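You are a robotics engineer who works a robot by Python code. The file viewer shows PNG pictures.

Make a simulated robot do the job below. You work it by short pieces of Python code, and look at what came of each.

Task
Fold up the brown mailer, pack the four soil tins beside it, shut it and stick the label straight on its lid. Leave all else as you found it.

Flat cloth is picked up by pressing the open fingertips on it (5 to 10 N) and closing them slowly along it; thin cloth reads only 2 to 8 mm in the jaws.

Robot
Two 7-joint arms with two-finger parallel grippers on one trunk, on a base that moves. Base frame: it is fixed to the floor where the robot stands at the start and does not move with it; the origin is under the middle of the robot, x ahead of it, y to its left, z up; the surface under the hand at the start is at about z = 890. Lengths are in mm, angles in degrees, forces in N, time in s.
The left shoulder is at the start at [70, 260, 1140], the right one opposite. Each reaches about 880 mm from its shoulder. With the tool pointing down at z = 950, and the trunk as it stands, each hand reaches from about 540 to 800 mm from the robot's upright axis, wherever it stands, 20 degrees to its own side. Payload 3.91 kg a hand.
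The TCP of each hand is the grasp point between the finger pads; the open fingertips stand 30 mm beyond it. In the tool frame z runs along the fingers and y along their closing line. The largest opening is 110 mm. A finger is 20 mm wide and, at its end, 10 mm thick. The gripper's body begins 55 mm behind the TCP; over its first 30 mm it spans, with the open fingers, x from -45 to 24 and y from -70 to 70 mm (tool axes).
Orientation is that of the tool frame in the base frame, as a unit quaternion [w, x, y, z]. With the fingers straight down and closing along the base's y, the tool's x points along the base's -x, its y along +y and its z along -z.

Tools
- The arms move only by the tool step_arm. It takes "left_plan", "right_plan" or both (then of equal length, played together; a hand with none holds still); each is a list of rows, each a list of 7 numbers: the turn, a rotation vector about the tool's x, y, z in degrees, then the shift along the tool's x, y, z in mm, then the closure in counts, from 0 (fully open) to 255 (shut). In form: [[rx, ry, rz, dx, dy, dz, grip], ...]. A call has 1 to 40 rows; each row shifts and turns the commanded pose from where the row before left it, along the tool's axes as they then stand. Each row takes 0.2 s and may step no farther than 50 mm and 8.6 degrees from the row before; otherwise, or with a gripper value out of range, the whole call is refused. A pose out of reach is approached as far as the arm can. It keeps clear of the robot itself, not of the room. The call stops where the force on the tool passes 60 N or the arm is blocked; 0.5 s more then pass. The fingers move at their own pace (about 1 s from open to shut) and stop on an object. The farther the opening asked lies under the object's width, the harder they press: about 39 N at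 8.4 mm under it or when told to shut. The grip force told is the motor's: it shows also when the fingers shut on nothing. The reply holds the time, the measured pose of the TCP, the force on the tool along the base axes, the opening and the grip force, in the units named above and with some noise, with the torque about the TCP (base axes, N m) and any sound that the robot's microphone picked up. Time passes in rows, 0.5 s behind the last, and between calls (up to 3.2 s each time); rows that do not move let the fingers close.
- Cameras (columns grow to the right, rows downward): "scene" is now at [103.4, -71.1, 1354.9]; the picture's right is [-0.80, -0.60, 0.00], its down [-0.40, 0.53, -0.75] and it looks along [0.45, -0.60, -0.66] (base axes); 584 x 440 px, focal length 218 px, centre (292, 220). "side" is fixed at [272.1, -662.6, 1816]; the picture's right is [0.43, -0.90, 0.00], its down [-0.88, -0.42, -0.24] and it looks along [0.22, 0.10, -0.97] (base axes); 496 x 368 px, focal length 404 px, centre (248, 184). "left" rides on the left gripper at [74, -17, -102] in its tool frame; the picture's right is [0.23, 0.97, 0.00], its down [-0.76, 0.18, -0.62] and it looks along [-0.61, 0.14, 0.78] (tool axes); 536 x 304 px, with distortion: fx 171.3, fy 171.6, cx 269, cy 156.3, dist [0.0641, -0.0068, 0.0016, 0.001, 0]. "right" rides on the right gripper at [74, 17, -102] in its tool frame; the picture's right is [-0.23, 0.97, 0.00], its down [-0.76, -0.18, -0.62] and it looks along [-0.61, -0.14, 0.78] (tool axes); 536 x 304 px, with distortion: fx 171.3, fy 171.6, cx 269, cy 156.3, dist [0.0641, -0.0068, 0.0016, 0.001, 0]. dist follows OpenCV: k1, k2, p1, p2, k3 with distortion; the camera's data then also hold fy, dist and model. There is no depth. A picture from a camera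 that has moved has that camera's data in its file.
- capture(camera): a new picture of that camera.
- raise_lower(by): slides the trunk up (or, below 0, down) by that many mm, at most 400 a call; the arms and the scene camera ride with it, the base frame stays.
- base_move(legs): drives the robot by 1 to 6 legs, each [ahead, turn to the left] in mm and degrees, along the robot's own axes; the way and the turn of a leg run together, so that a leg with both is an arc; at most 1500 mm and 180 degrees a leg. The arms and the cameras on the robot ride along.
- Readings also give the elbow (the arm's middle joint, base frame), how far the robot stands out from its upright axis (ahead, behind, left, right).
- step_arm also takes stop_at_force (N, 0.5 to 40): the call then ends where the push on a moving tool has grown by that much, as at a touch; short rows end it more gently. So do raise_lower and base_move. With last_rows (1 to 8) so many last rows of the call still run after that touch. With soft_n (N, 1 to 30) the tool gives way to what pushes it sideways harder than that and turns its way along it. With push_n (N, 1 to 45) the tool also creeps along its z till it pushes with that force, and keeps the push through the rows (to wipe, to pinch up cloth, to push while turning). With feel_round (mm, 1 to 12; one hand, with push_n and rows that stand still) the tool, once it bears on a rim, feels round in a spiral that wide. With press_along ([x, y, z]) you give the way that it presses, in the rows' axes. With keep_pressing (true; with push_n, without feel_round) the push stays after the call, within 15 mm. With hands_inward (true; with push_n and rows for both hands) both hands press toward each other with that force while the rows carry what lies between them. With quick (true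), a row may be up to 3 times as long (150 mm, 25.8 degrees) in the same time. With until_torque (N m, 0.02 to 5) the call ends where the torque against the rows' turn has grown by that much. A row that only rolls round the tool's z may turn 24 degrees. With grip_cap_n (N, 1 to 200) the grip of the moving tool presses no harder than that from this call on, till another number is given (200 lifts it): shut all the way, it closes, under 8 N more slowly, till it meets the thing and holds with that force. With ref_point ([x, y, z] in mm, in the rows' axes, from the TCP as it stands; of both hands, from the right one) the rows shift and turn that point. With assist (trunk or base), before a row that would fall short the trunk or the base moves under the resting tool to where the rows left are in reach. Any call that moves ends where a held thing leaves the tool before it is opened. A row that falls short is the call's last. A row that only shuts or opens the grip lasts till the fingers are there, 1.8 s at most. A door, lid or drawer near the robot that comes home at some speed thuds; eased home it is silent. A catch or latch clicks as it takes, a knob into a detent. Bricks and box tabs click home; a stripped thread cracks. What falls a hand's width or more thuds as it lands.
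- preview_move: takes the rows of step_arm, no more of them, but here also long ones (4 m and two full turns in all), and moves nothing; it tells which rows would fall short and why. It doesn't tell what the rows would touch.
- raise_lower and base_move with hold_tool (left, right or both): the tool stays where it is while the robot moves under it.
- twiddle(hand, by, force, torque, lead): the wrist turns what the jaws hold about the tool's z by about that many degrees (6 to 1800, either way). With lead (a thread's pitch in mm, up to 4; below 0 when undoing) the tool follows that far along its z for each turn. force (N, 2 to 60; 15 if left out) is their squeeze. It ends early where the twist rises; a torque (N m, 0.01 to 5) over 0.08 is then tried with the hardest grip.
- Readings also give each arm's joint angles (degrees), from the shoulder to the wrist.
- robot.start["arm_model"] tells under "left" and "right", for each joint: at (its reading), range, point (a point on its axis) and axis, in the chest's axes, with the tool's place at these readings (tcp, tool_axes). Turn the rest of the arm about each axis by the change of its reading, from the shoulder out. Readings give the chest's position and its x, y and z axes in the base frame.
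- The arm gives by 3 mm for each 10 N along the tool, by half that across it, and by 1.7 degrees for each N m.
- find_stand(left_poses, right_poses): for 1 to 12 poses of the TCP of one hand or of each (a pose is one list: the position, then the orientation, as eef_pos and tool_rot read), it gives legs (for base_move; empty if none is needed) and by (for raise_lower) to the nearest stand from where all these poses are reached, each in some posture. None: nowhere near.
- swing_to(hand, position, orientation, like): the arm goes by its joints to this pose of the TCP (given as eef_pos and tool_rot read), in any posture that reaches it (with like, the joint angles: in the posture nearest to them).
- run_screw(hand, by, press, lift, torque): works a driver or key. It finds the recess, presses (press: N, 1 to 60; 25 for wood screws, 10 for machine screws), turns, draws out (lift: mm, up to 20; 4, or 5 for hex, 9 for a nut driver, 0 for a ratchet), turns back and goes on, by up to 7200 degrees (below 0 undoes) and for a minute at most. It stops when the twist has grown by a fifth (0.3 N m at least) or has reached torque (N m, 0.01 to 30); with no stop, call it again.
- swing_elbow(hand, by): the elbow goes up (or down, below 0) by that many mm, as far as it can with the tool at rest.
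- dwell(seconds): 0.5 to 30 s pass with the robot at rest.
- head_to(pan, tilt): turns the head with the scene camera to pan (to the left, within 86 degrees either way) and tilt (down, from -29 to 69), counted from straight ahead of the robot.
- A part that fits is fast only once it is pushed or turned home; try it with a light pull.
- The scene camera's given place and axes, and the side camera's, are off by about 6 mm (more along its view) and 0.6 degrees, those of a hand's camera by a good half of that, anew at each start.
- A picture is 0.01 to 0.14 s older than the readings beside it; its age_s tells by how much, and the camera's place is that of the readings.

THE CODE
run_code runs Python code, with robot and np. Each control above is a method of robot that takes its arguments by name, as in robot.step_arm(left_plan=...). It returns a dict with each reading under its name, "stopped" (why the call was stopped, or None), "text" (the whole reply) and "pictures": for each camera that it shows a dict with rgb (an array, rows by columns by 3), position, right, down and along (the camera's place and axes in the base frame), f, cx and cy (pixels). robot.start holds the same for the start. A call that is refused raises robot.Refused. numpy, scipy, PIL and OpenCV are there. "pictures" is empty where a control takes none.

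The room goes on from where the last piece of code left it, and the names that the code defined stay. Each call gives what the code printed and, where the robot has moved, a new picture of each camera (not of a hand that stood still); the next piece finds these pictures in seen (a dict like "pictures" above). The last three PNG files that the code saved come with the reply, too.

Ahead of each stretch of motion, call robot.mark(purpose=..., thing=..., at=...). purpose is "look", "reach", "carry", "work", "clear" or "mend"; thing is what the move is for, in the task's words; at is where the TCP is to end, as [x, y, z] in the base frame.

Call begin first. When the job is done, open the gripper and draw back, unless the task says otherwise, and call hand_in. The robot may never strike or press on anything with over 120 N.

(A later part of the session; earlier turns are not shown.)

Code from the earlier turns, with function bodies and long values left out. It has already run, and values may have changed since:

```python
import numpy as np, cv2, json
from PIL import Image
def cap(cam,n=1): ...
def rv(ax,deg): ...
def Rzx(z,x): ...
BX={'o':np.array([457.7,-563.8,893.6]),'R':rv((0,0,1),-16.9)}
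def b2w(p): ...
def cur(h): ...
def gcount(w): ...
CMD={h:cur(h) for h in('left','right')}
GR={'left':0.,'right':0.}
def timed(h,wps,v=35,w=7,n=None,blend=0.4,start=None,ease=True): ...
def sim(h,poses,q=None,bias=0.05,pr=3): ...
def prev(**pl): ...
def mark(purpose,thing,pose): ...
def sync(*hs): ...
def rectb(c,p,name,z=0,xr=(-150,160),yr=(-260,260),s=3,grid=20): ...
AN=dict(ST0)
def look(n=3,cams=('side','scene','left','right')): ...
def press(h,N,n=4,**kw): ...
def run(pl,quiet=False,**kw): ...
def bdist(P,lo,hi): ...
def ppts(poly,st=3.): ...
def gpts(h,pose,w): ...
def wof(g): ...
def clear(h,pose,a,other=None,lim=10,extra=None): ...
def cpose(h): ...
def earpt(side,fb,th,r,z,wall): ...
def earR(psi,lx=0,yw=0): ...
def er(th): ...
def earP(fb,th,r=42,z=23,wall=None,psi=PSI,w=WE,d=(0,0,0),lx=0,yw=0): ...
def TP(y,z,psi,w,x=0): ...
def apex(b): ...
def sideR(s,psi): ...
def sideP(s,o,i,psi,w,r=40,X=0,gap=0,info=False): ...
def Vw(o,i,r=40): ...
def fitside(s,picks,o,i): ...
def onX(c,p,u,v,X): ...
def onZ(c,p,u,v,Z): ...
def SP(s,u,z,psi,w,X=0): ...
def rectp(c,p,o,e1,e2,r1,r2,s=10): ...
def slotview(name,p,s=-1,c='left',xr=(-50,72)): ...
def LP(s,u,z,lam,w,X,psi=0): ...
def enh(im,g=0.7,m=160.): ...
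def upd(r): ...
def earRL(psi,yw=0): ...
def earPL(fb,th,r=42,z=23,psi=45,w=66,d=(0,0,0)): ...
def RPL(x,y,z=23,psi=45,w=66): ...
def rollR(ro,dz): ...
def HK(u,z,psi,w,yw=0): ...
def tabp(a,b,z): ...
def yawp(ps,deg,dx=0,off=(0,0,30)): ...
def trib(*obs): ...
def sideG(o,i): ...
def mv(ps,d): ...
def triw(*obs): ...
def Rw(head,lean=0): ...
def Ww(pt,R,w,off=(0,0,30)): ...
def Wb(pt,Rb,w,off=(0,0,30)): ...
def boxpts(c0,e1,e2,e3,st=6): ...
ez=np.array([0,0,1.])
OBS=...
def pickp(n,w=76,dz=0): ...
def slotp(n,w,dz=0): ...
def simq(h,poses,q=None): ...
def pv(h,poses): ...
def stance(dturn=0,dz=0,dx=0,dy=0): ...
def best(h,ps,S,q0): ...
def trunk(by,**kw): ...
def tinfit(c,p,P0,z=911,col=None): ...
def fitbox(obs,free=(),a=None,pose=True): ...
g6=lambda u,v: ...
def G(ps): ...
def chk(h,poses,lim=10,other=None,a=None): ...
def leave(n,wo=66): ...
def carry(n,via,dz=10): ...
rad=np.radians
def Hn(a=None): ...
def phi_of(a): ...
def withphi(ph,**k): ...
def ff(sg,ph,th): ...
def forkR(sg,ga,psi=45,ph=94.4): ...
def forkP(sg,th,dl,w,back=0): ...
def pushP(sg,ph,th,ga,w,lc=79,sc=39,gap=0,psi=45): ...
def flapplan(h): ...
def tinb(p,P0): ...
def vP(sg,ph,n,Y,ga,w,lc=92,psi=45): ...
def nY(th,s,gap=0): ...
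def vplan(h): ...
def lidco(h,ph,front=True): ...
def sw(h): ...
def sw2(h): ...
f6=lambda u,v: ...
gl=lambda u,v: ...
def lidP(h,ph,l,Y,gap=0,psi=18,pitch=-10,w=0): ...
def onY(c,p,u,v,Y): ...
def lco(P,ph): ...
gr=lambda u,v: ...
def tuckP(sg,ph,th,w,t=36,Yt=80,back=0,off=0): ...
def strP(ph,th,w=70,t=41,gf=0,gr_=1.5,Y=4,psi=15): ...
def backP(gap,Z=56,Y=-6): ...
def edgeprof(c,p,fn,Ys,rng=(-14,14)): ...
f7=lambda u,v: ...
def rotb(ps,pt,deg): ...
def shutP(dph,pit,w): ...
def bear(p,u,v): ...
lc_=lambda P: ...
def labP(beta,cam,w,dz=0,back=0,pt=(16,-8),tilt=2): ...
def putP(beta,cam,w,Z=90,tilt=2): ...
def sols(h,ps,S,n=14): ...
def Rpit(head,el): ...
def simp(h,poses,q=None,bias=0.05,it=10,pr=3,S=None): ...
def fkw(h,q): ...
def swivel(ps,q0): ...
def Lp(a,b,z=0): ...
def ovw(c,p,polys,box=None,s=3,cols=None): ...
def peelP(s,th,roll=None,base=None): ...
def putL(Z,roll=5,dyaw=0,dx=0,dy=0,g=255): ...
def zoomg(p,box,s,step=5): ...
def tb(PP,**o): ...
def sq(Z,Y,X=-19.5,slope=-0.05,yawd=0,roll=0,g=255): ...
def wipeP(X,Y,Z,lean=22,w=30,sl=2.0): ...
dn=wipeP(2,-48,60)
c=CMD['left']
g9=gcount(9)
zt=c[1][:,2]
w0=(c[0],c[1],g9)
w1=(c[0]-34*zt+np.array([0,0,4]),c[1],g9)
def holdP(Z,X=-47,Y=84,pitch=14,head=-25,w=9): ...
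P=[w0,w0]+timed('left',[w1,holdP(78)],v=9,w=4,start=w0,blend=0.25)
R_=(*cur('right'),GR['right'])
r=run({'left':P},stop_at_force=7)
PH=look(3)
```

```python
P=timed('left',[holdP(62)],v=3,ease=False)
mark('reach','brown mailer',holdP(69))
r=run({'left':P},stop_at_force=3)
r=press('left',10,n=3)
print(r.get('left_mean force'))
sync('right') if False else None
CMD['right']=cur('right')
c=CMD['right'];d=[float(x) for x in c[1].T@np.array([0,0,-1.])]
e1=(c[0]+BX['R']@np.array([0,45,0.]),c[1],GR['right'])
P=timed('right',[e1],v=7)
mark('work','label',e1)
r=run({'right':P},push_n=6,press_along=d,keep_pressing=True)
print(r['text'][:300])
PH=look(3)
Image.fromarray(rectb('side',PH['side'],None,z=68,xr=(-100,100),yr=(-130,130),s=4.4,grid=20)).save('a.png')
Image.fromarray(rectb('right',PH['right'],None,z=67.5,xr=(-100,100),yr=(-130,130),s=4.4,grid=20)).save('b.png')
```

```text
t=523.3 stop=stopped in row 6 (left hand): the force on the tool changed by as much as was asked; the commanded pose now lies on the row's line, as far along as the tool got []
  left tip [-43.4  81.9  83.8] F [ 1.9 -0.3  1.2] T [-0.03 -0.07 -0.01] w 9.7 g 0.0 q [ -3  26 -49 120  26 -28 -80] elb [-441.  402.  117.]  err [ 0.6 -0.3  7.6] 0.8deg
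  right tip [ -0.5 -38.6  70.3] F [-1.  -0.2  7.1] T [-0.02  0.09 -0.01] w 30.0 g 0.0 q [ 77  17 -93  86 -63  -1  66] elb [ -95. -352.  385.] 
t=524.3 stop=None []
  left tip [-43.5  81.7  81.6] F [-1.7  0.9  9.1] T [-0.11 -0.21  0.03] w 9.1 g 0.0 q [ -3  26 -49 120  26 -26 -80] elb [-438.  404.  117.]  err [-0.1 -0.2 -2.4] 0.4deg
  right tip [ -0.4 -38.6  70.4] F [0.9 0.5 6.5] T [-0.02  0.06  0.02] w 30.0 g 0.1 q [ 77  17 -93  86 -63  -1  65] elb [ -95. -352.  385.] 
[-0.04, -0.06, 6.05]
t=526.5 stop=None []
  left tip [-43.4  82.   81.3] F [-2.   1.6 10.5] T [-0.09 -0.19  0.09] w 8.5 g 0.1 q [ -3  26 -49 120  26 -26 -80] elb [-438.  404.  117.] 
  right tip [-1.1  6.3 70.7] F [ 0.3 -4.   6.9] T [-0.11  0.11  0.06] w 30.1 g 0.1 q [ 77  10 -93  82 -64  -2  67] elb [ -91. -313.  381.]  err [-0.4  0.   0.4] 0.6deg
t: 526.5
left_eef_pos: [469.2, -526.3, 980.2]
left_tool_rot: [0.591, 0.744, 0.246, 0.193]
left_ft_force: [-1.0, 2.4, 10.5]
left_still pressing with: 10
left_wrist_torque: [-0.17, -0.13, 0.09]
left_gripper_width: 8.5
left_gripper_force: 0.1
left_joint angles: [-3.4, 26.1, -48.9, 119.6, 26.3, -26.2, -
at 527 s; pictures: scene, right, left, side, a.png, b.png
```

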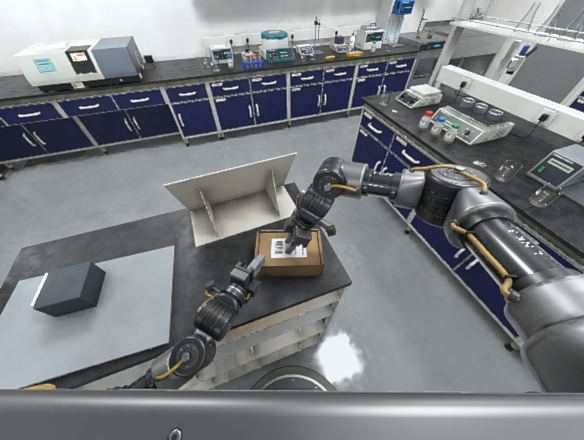

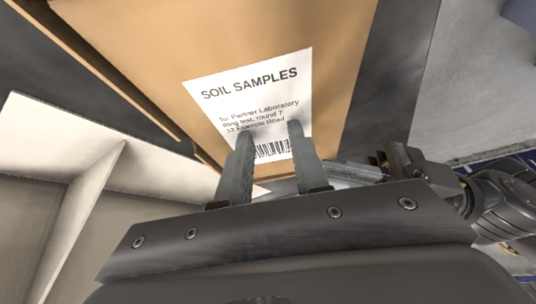

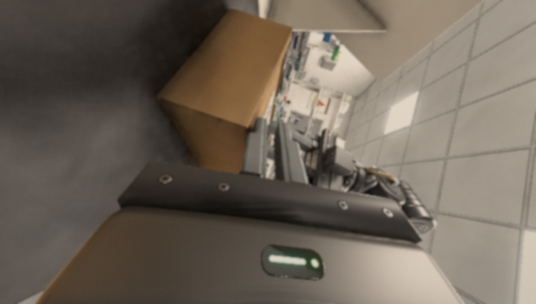

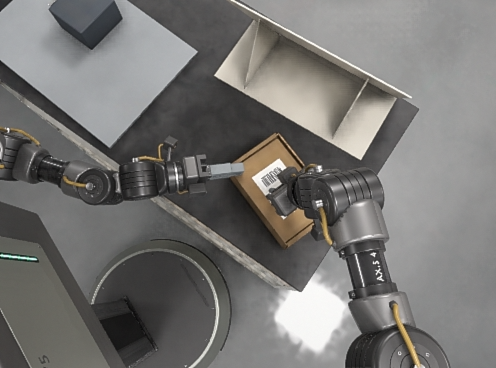

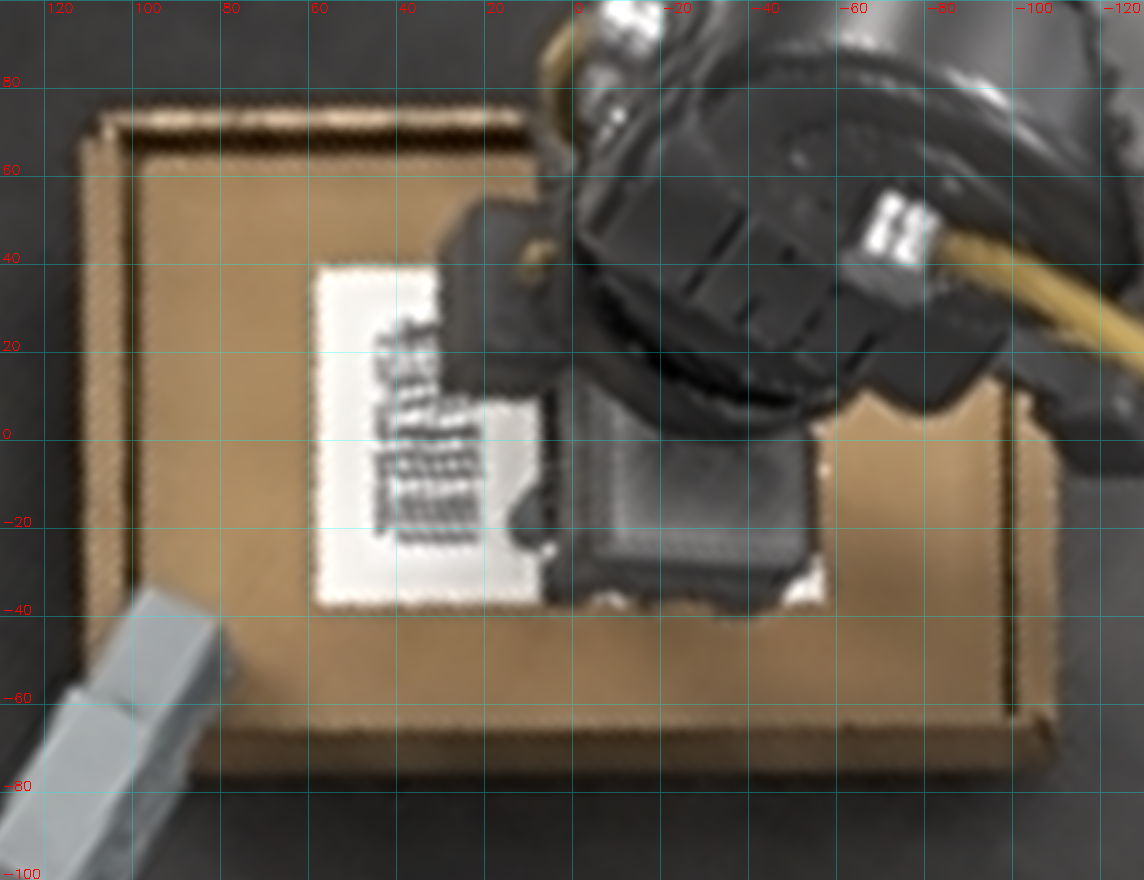

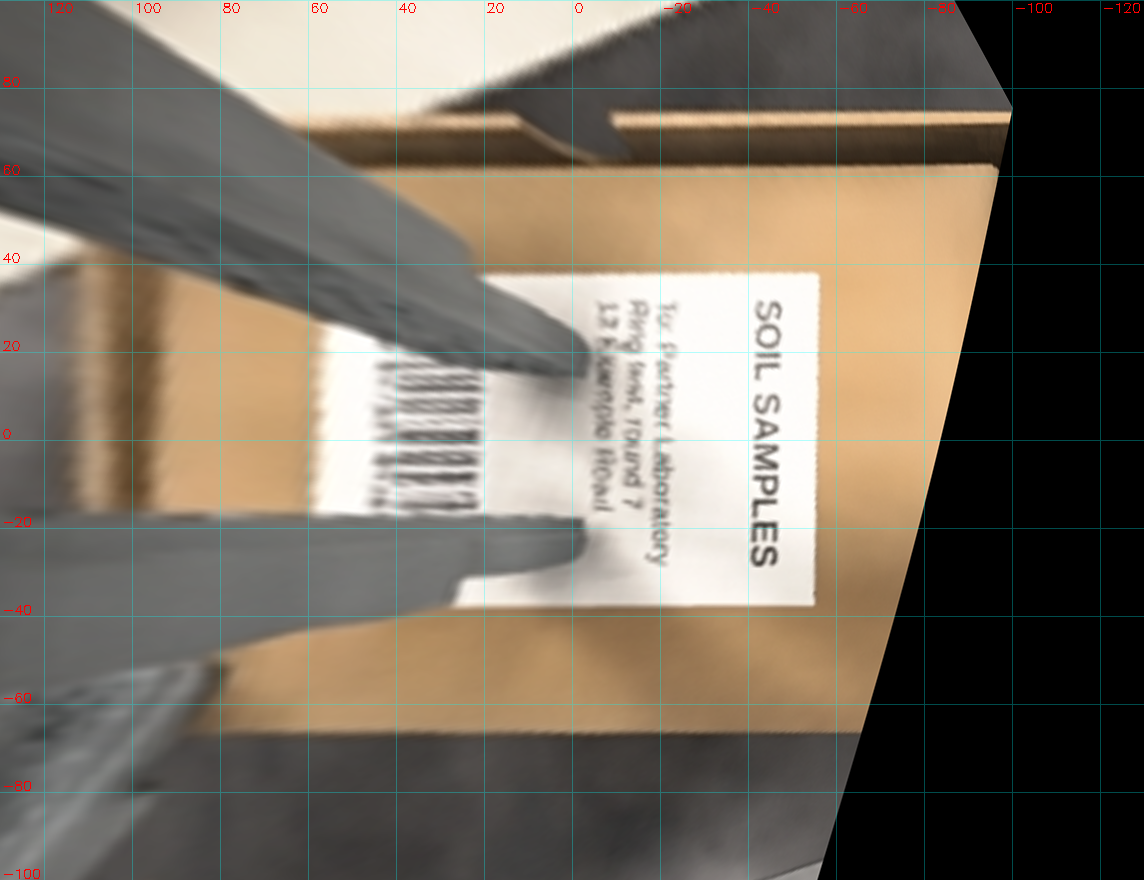

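```python
CMD['right']=cur('right');c=CMD['right'];d=[float(x) for x in c[1].T@np.array([0,0,-1.])]
tipw=c[0]+30*c[1][:,2]
Rn=rv(BX['R'][:,1],0.7)@c[1]
e2=(tipw+BX['R']@np.array([1,53,0.])-30*Rn[:,2],Rn,GR['right'])
Lh=(*cur('left'),GR['left'])
print(clear('right',e2,AN,Lh,30),clear('right',(e2[0],e2[1],gcount(54)),AN,Lh,30))
P=timed('right',[e2],v=7)
mark('work','label',e2)
r=run({'right':P},push_n=8,press_along=d,keep_pressing=True)
PH=look(3)
Image.fromarray(rectb('right',PH['right'],None,z=67.5,xr=(-100,100),yr=(-130,130),s=4.4,grid=20)).save('b.png')
```

```text
['lid/f+ 2', 'hand/f+ 23'] ['b/f+ 29', 'lid/f+ 2', 'tuck/f- 28', 'hand/f+ 13']
t=528.9 stop=None []
  left tip [-43.6  82.2  81.3] F [-1.6  2.7 10.9] T [-0.06 -0.18  0.01] w 8.5 g 0.1 q [ -3  26 -49 120  26 -26 -80] elb [-438.  404.  117.] 
  right tip [-0.6 58.6 71.1] F [ 0.2 -3.8  7.7] T [-0.14 -0.12 -0.05] w 30.0 g 0.1 q [ 77   2 -93  74 -64  -1  68] elb [ -87. -258.  379.]  err [-0.8 -0.6  0.4] 0.7deg
at 529 s; pictures: scene, right, side, b.png
```

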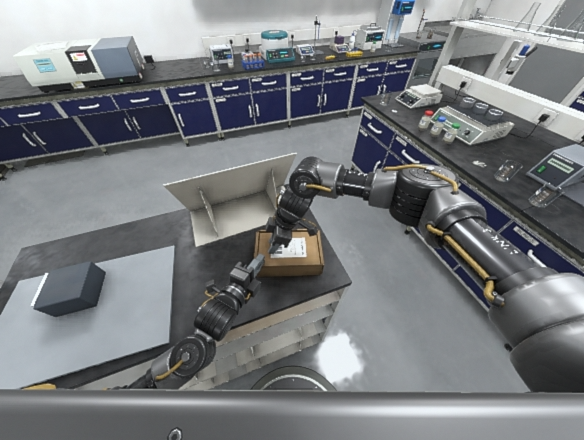

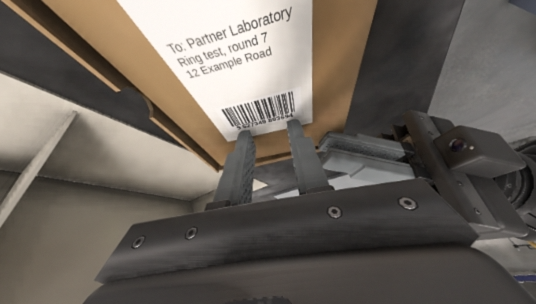

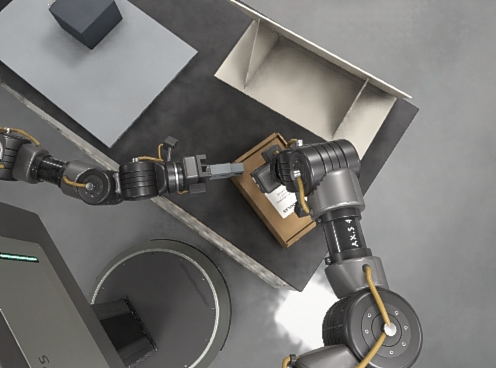

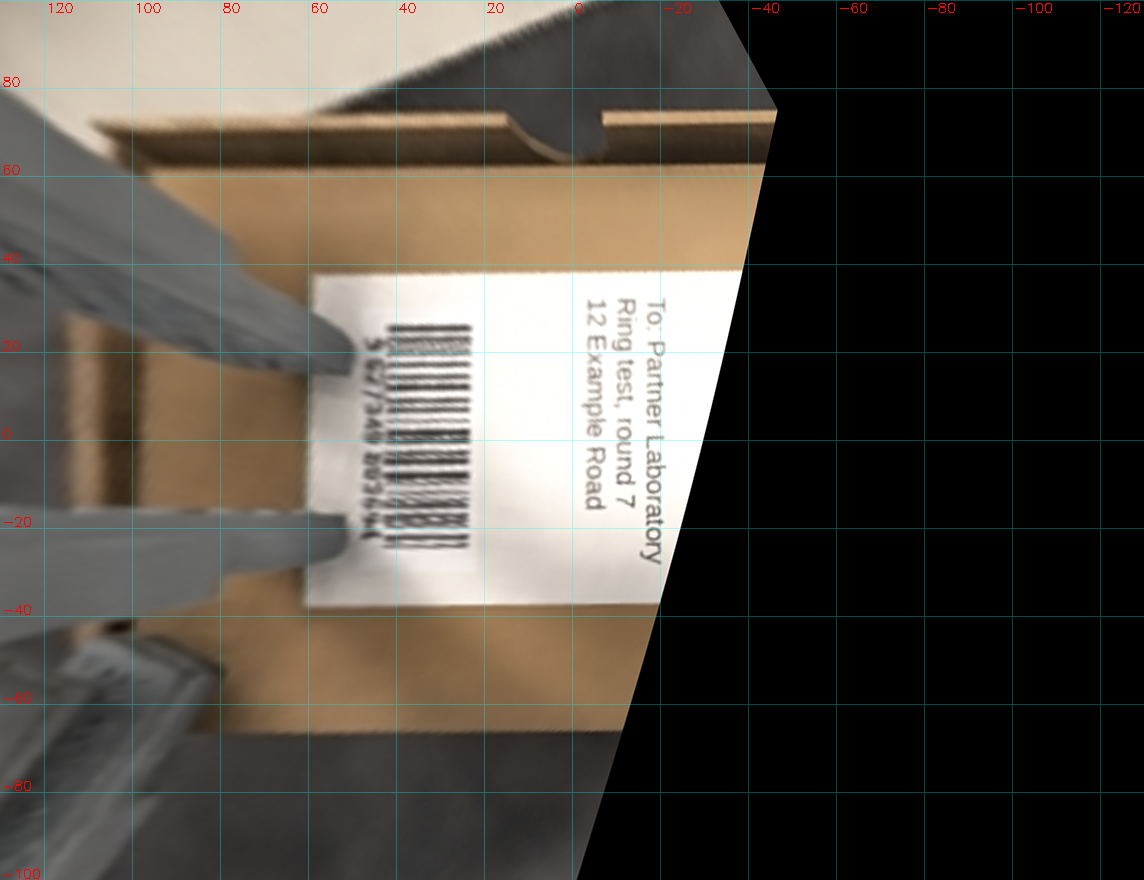

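```python
CMD['right']=cur('right');c=CMD['right'];d=[float(x) for x in c[1].T@np.array([0,0,-1.])]
tipw=c[0]+30*c[1][:,2]
Rn=rv(BX['R'][:,1],-0.35)@c[1];g52=gcount(52)
e3a=(tipw+BX['R']@np.array([1,-10,0.])-30*Rn[:,2],Rn,g52)
e3=(tipw+BX['R']@np.array([1.5,-99,0.])-30*Rn[:,2],Rn,g52)
P=timed('right',[e3a,e3],v=9)
print(len(P))
mark('work','label',e3)
r=run({'right':P},push_n=10,press_along=d)
PH=look(3)
Image.fromarray(rectb('right',PH['right'],None,z=67.5,xr=(-100,100),yr=(-130,130),s=4.4,grid=20)).save('b.png')
Image.fromarray(rectb('side',PH['side'],None,z=68,xr=(-100,100),yr=(-130,130),s=4.4,grid=20)).save('a.png')
```

```text
14
t=532.3 stop=None []
  left tip [-43.9  80.6  80.6] F [ 0.6 -3.4 10.4] T [-0.2  -0.22 -0.12] w 8.5 g 0.1 q [ -3  26 -49 120  26 -26 -80] elb [-439.  404.  114.] 
  right tip [  1.8 -34.9  70.4] F [ 0.3  6.  10. ] T [ 0.2  -0.11  0.05] w 51.3 g 0.0 q [ 76  16 -91  85 -64  -1  64] elb [-101. -349.  376.]  err [ 1.   4.9 -0.9] 1.3deg
at 532 s; pictures: scene, right, side, b.png, a.png
```

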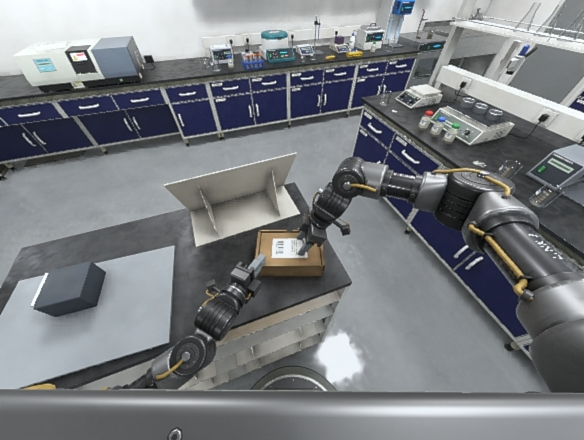

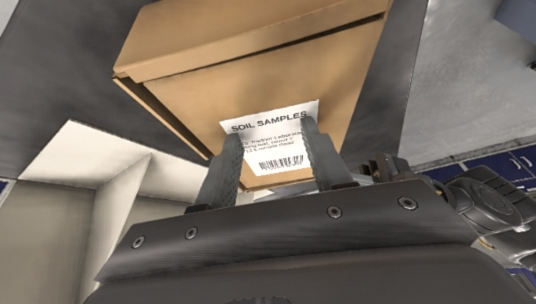

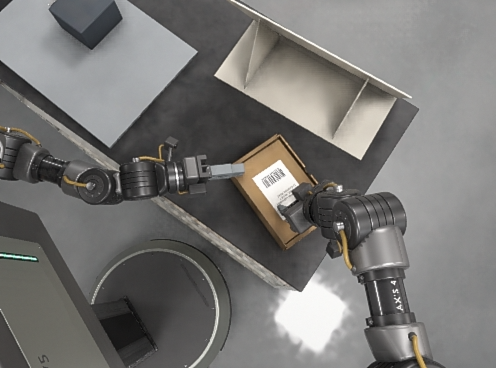

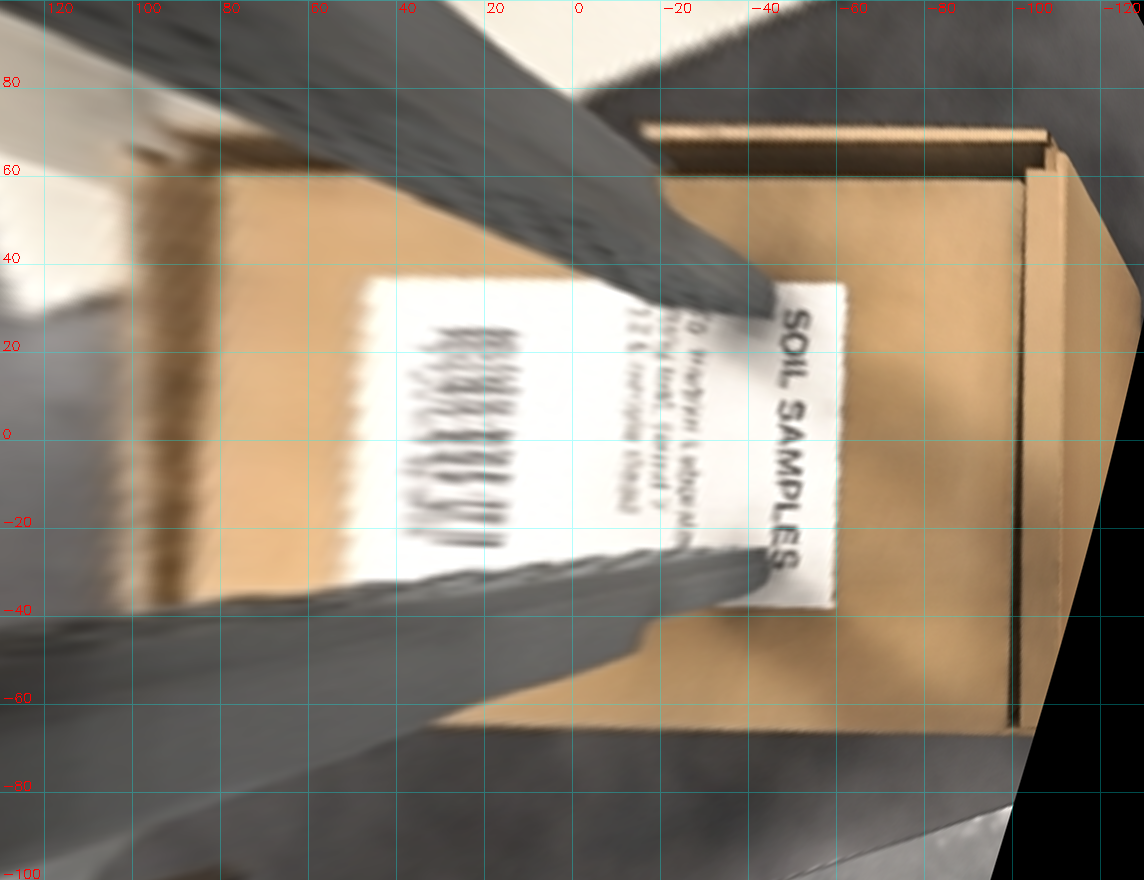

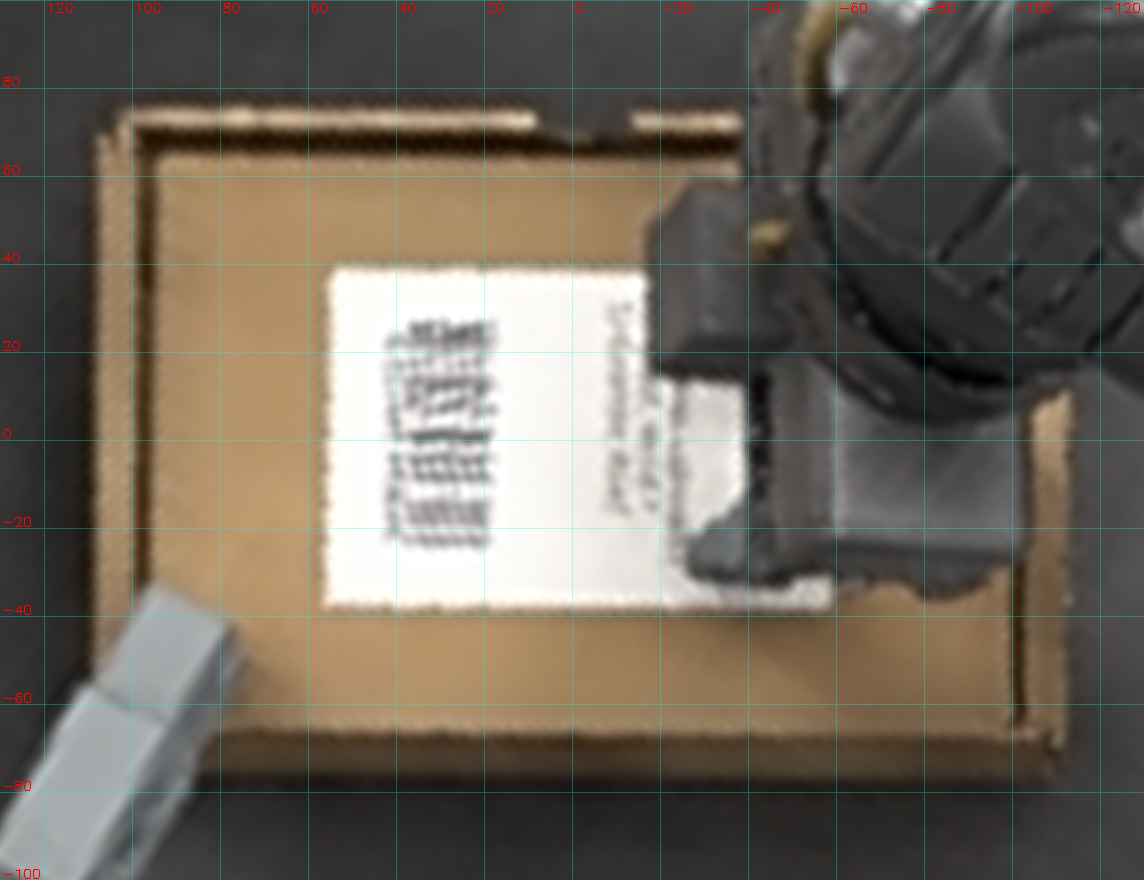

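```python
CMD['right']=cur('right');CMD['left']=cur('left')
cR=CMD['right'];cL=CMD['left']
B=lambda v:BX['R']@np.array(v,float)
R1=(cR[0]+B((0,-2,22)),cR[1],GR['right']);R2=(cR[0]+B((-10,-130,120)),cR[1],0)
L1=(cL[0]+B((-3,2,22)),cL[1],GR['left']);L2=(cL[0]+B((-45,45,70)),cL[1],gcount(50));L3=(cL[0]+B((-70,110,125)),cL[1],0)
PRt=timed('right',[R1,R2],n=10);PLf=timed('left',[L1,L2,L3],n=10)
chk('left',PLf,lim=10,other=R2);print('R');chk('right',PRt,lim=10,other=L3)
q=sim('left',PLf,pr=5);q=sim('right',PRt,pr=5)
pv=prev(left=PLf,right=PRt)
if 'every row is in reach' in pv['text']:
    mark('clear','brown mailer',R2)
    r=run({'left':PLf+[PLf[-1]],'right':PRt+[PRt[-1]]})
    PF=look(4)
    Image.fromarray(rectb('side',PF['side'],None,z=68,xr=(-100,100),yr=(-130,130),s=4.4,grid=20)).save('a.png')
    Image.fromarray(ovw('right',PF['right'],[],box=(120,20,420,220),s=4)).save('b.png')
    Image.fromarray(ovw('scene',PF['scene'],[],box=(220,190,360,300),s=8)).save('c.png')
```

```text
0 [-45.  81.  87.] ['b/f- 8', 'lid/f- 5', 'oL/f- 10', 'iL/f- 7', 'dL/f- 7']
R
0 [  2. -36.  77.] ['lid/f+ 7']
0 [ -3  26 -49 120  26 -27 -80] err 0.0 marg 24 elbow [-439.  404.  117.] wr [-303.  213.  119.]
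5 [-10  37 -46 140  30 -35 -82] err 0.0 marg 4 elbow [-469.  468.  152.] wr [-349.  270.  183.]
7 [-12  45 -43 144  30 -36 -78] err 31.9 marg 0 elbow [-474.  510.  184.] wr [-357.  308.  202.]
8 [-13  48 -42 144  30 -36 -76] err 58.4 marg 0 elbow [-477.  525.  200.] wr [-358.  323.  205.]
9 [-14  49 -41 144  30 -36 -75] err 69.3 marg 0 elbow [-479.  532.  206.] wr [-359.  331.  206.]
0 [ 77  17 -92  86 -64  -1  65] err 0.0 marg 20 elbow [-101. -352.  383.] wr [  13. -150.  352.]
5 [ 86  28 -93  98 -65   7  68] err 0.0 marg 19 elbow [-118. -424.  444.] wr [  -2. -222.  425.]
9 [ 93  36 -96 102 -66  13  67] err 0.0 marg 18 elbow [-142. -468.  483.] wr [ -14. -272.  466.]
left hand would fall short: row 8, 9, 10 (row 8: joint 4 at its end (1 is at the shoulder); short by 22.0 mm and 0.0 degrees; the last pose is in reach with the trunk moved by 50.0 mm; with assist the robot looks for a place from which the rows are in reach)
at 532 s; pictures: scene, side
```

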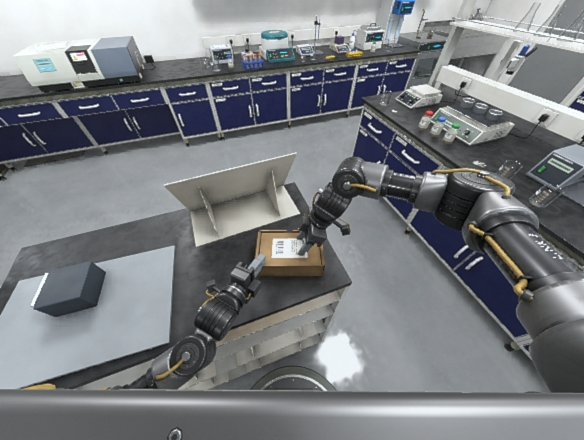

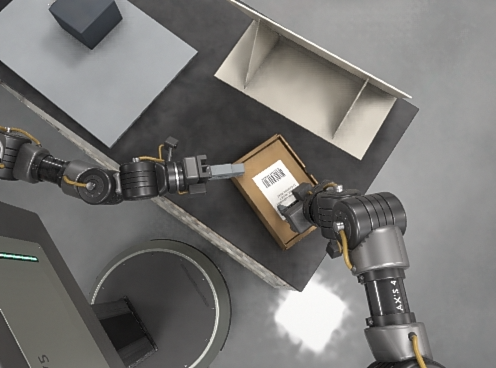

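```python
L2=(cL[0]+B((0,55,60)),cL[1],gcount(50));L3=(cL[0]+B((10,170,95)),cL[1],0)
PRt=timed('right',[R1,R2],n=10);PLf=timed('left',[L1,L2,L3],n=10)
chk('left',PLf,lim=15,other=R2)
q=sim('left',PLf,pr=3)
pv=prev(left=PLf,right=PRt)
bad=[clear('left',p,AN,R2,12,OBS) for p in PLf[2:]]
if 'every row is in reach' in pv['text'] and not any(bad):
    mark('clear','brown mailer',R2)
    r=run({'left':PLf+[PLf[-1]],'right':PRt+[PRt[-1]]})
    PF=look(4)
    Image.fromarray(rectb('side',PF['side'],None,z=68,xr=(-100,100),yr=(-130,130),s=4.4,grid=20)).save('a.png')
    Image.fromarray(ovw('right',PF['right'],[],box=(120,20,420,220),s=4)).save('b.png')
    Image.fromarray(ovw('scene',PF['scene'],[],box=(220,190,360,300),s=8)).save('c.png')
```

```text
0 [-45.  81.  88.] ['b/f- 8', 'lid/f- 6', 'eBL/f- 14', 'oL/f- 10', 'iL/f- 8', 'dL/f- 8']
0 [ -3  26 -49 121  26 -27 -80] err 0.0 marg 23 elbow [-439.  404.  117.] wr [-303.  213.  120.]
3 [ -2  35 -46 130  24 -33 -74] err 0.0 marg 14 elbow [-429.  458.  145.] wr [-297.  265.  159.]
6 [ -2  51 -43 133  21 -30 -59] err 0.0 marg 11 elbow [-422.  536.  210.] wr [-288.  345.  193.]
9 [ -3  61 -40 133  20 -26 -49] err 0.0 marg 11 elbow [-421.  579.  266.] wr [-284.  396.  216.]
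every row is in reach
t=534.8 stop=None []
  left tip [-33.7 251.  173.2] F [-0.  -0.4  0.1] T [ 0.   -0.01 -0.05] w 109.9 g 0.1 q [ -4  61 -38 134  19 -27 -49] elb [-419.  575.  263.]  err [ 0.2 -0.  -1.7] 1.5deg
  right tip [  -5.9 -169.6  187.7] F [ 0.3 -1.1 -0.2] T [-0.01  0.02 -0.01] w 109.7 g 0.1 q [ 89  36 -89 102 -72  11  66] elb [-139. -471.  465.]  err [ 2.2 -4.4 -2.6] 0.7deg
at 535 s; pictures: scene, right, left, side, a.png, b.png, c.png
```

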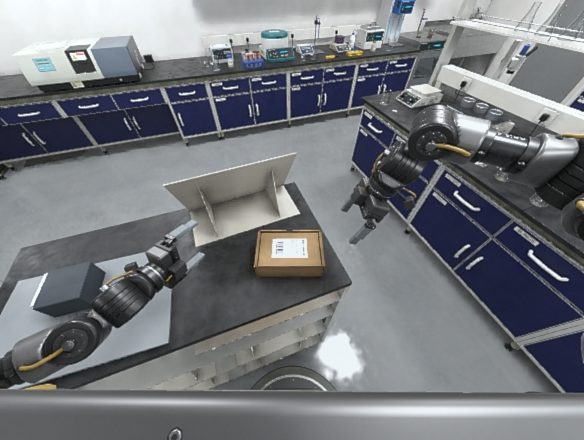

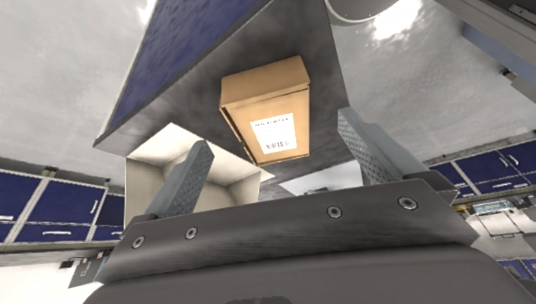

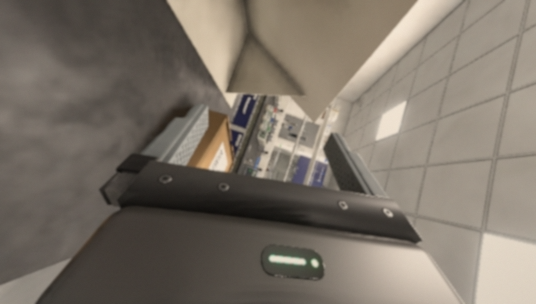

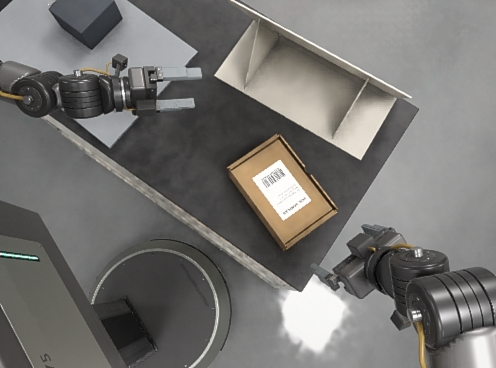

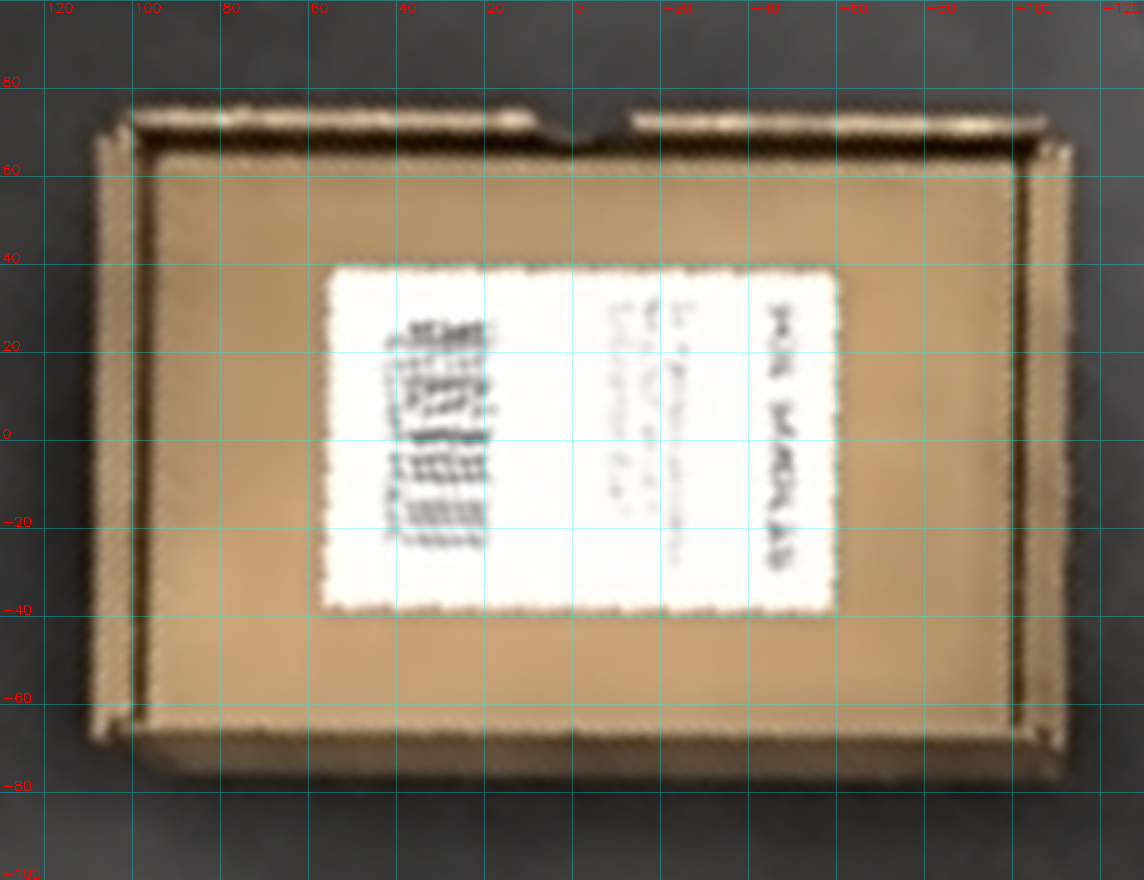

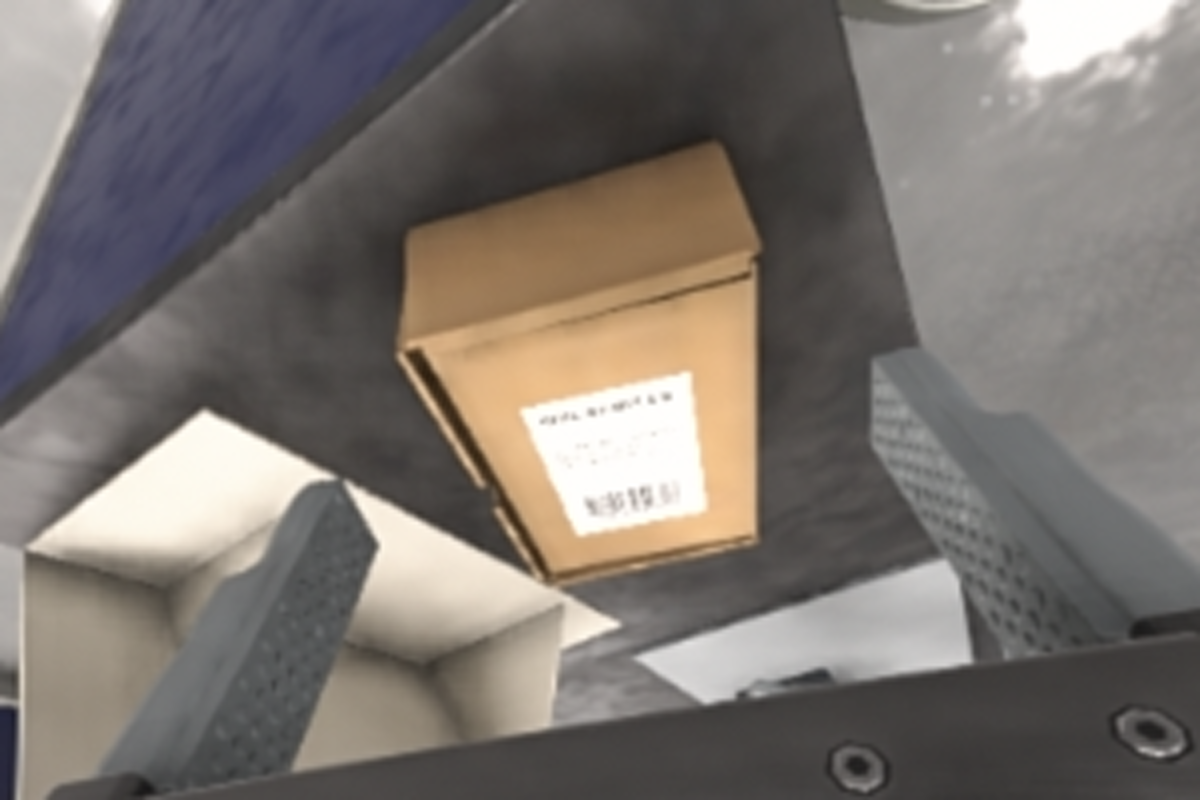

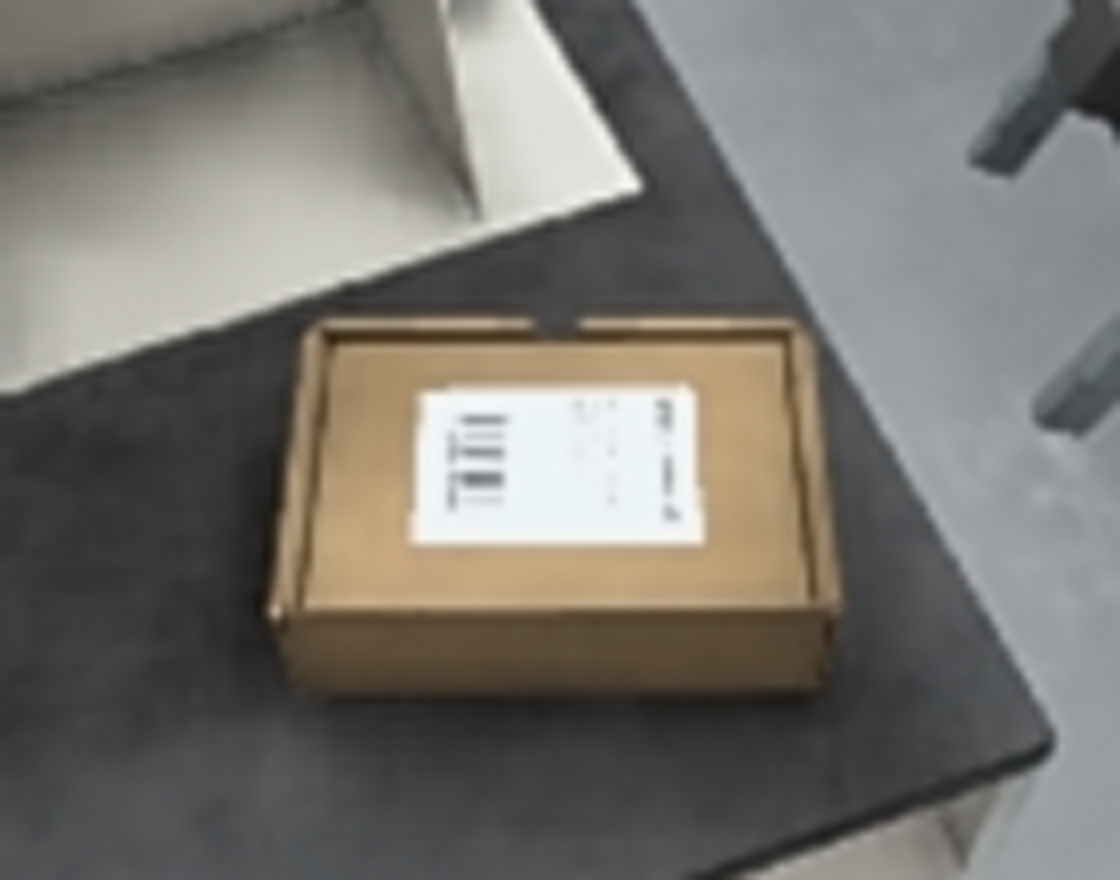

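```python
r=robot.dwell(seconds=3)
PF2=cap('side',6)
s0=robot.start['pictures']['side']['rgb']
Image.fromarray(np.hstack([s0,PF2['rgb']])).resize((1190,442)).save('a.png')
im=rectb('side',PF2,None,z=68,xr=(-100,100),yr=(-130,130),s=4,grid=0)
m=(im[...,2]>190).astype(np.uint8);n,lab_,st,_=cv2.connectedComponentsWithStats(m);k=1+np.argmax(st[1:,4])
(cx,cy),(w_,h_),an=cv2.minAreaRect(np.argwhere(lab_==k)[:,::-1].astype(np.float32))
print('label centre X,Y',100-cy/4,130-cx/4,'size',w_/4,h_/4,'angle',an)
g=im.astype(float).mean(2)
def edge(r0,r1,cols):
    ys=[r0+np.argmax(np.abs(np.gradient(cv2.GaussianBlur(g,(0,0),2)[r0:r1,c]))) for c in cols];p=np.polyfit(cols,ys,1);return np.degrees(np.arctan(p[0])).round(2)
print('lid back edge',edge(640,690,np.arange(180,880,10)),'label back edge',edge(530,580,np.arange(320,740,10)),'label front edge',edge(220,270,np.arange(320,740,10)))
Image.fromarray(im).save('b.png')
```

```text
label centre X,Y 0.130279541015625 -1.7791595458984375 size 116.0263900756836 77.09791564941406 angle 0.4601971209049225
lid back edge 0.56 label back edge 0.44 label front edge 0.58
at 538 s; pictures: scene, side, a.png, b.png
```

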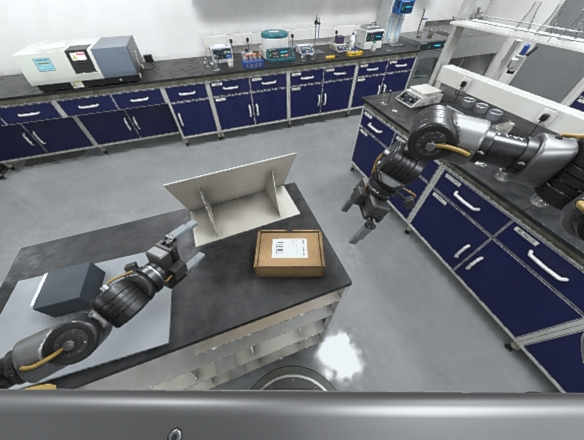

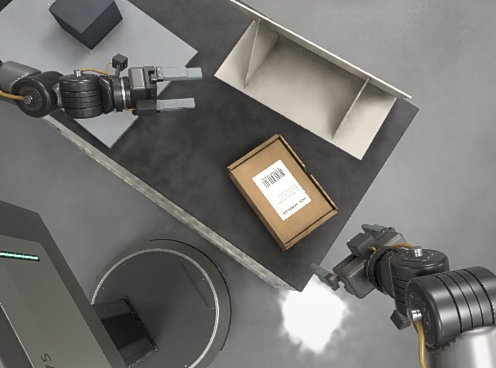

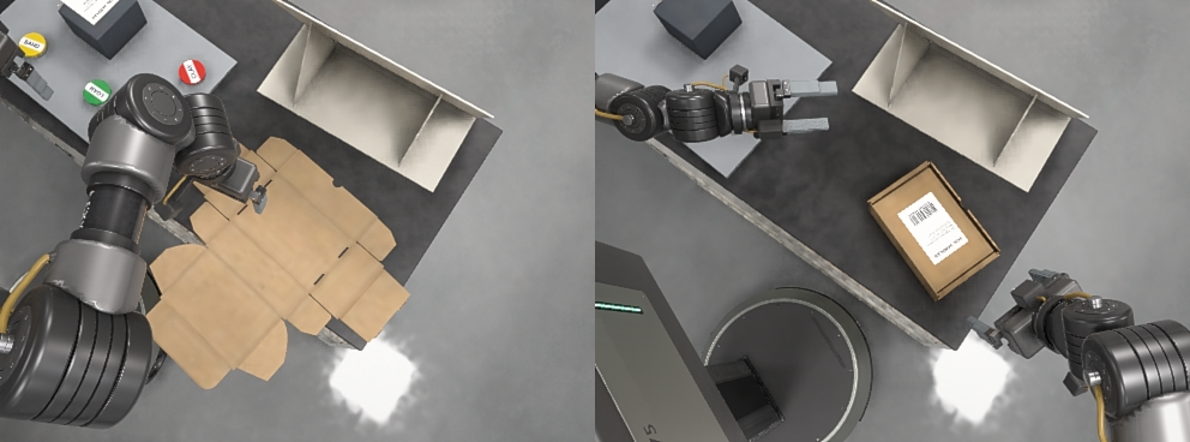

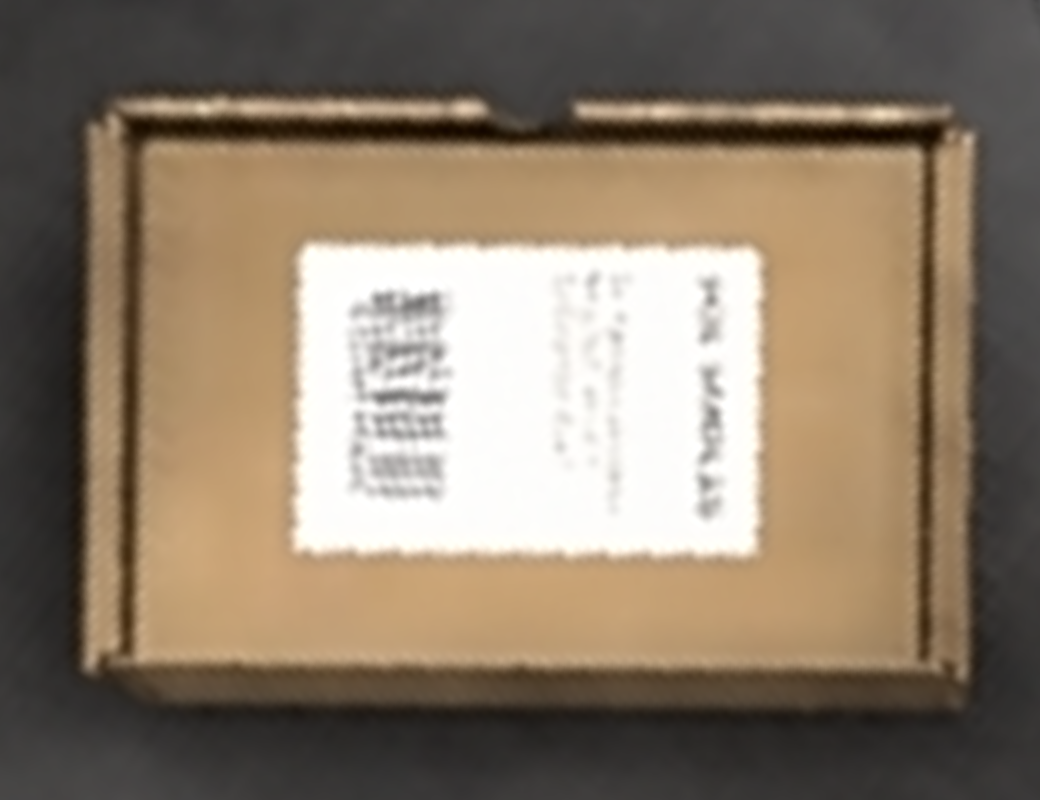

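Request:
hand_in()

```text
Handed in.
```

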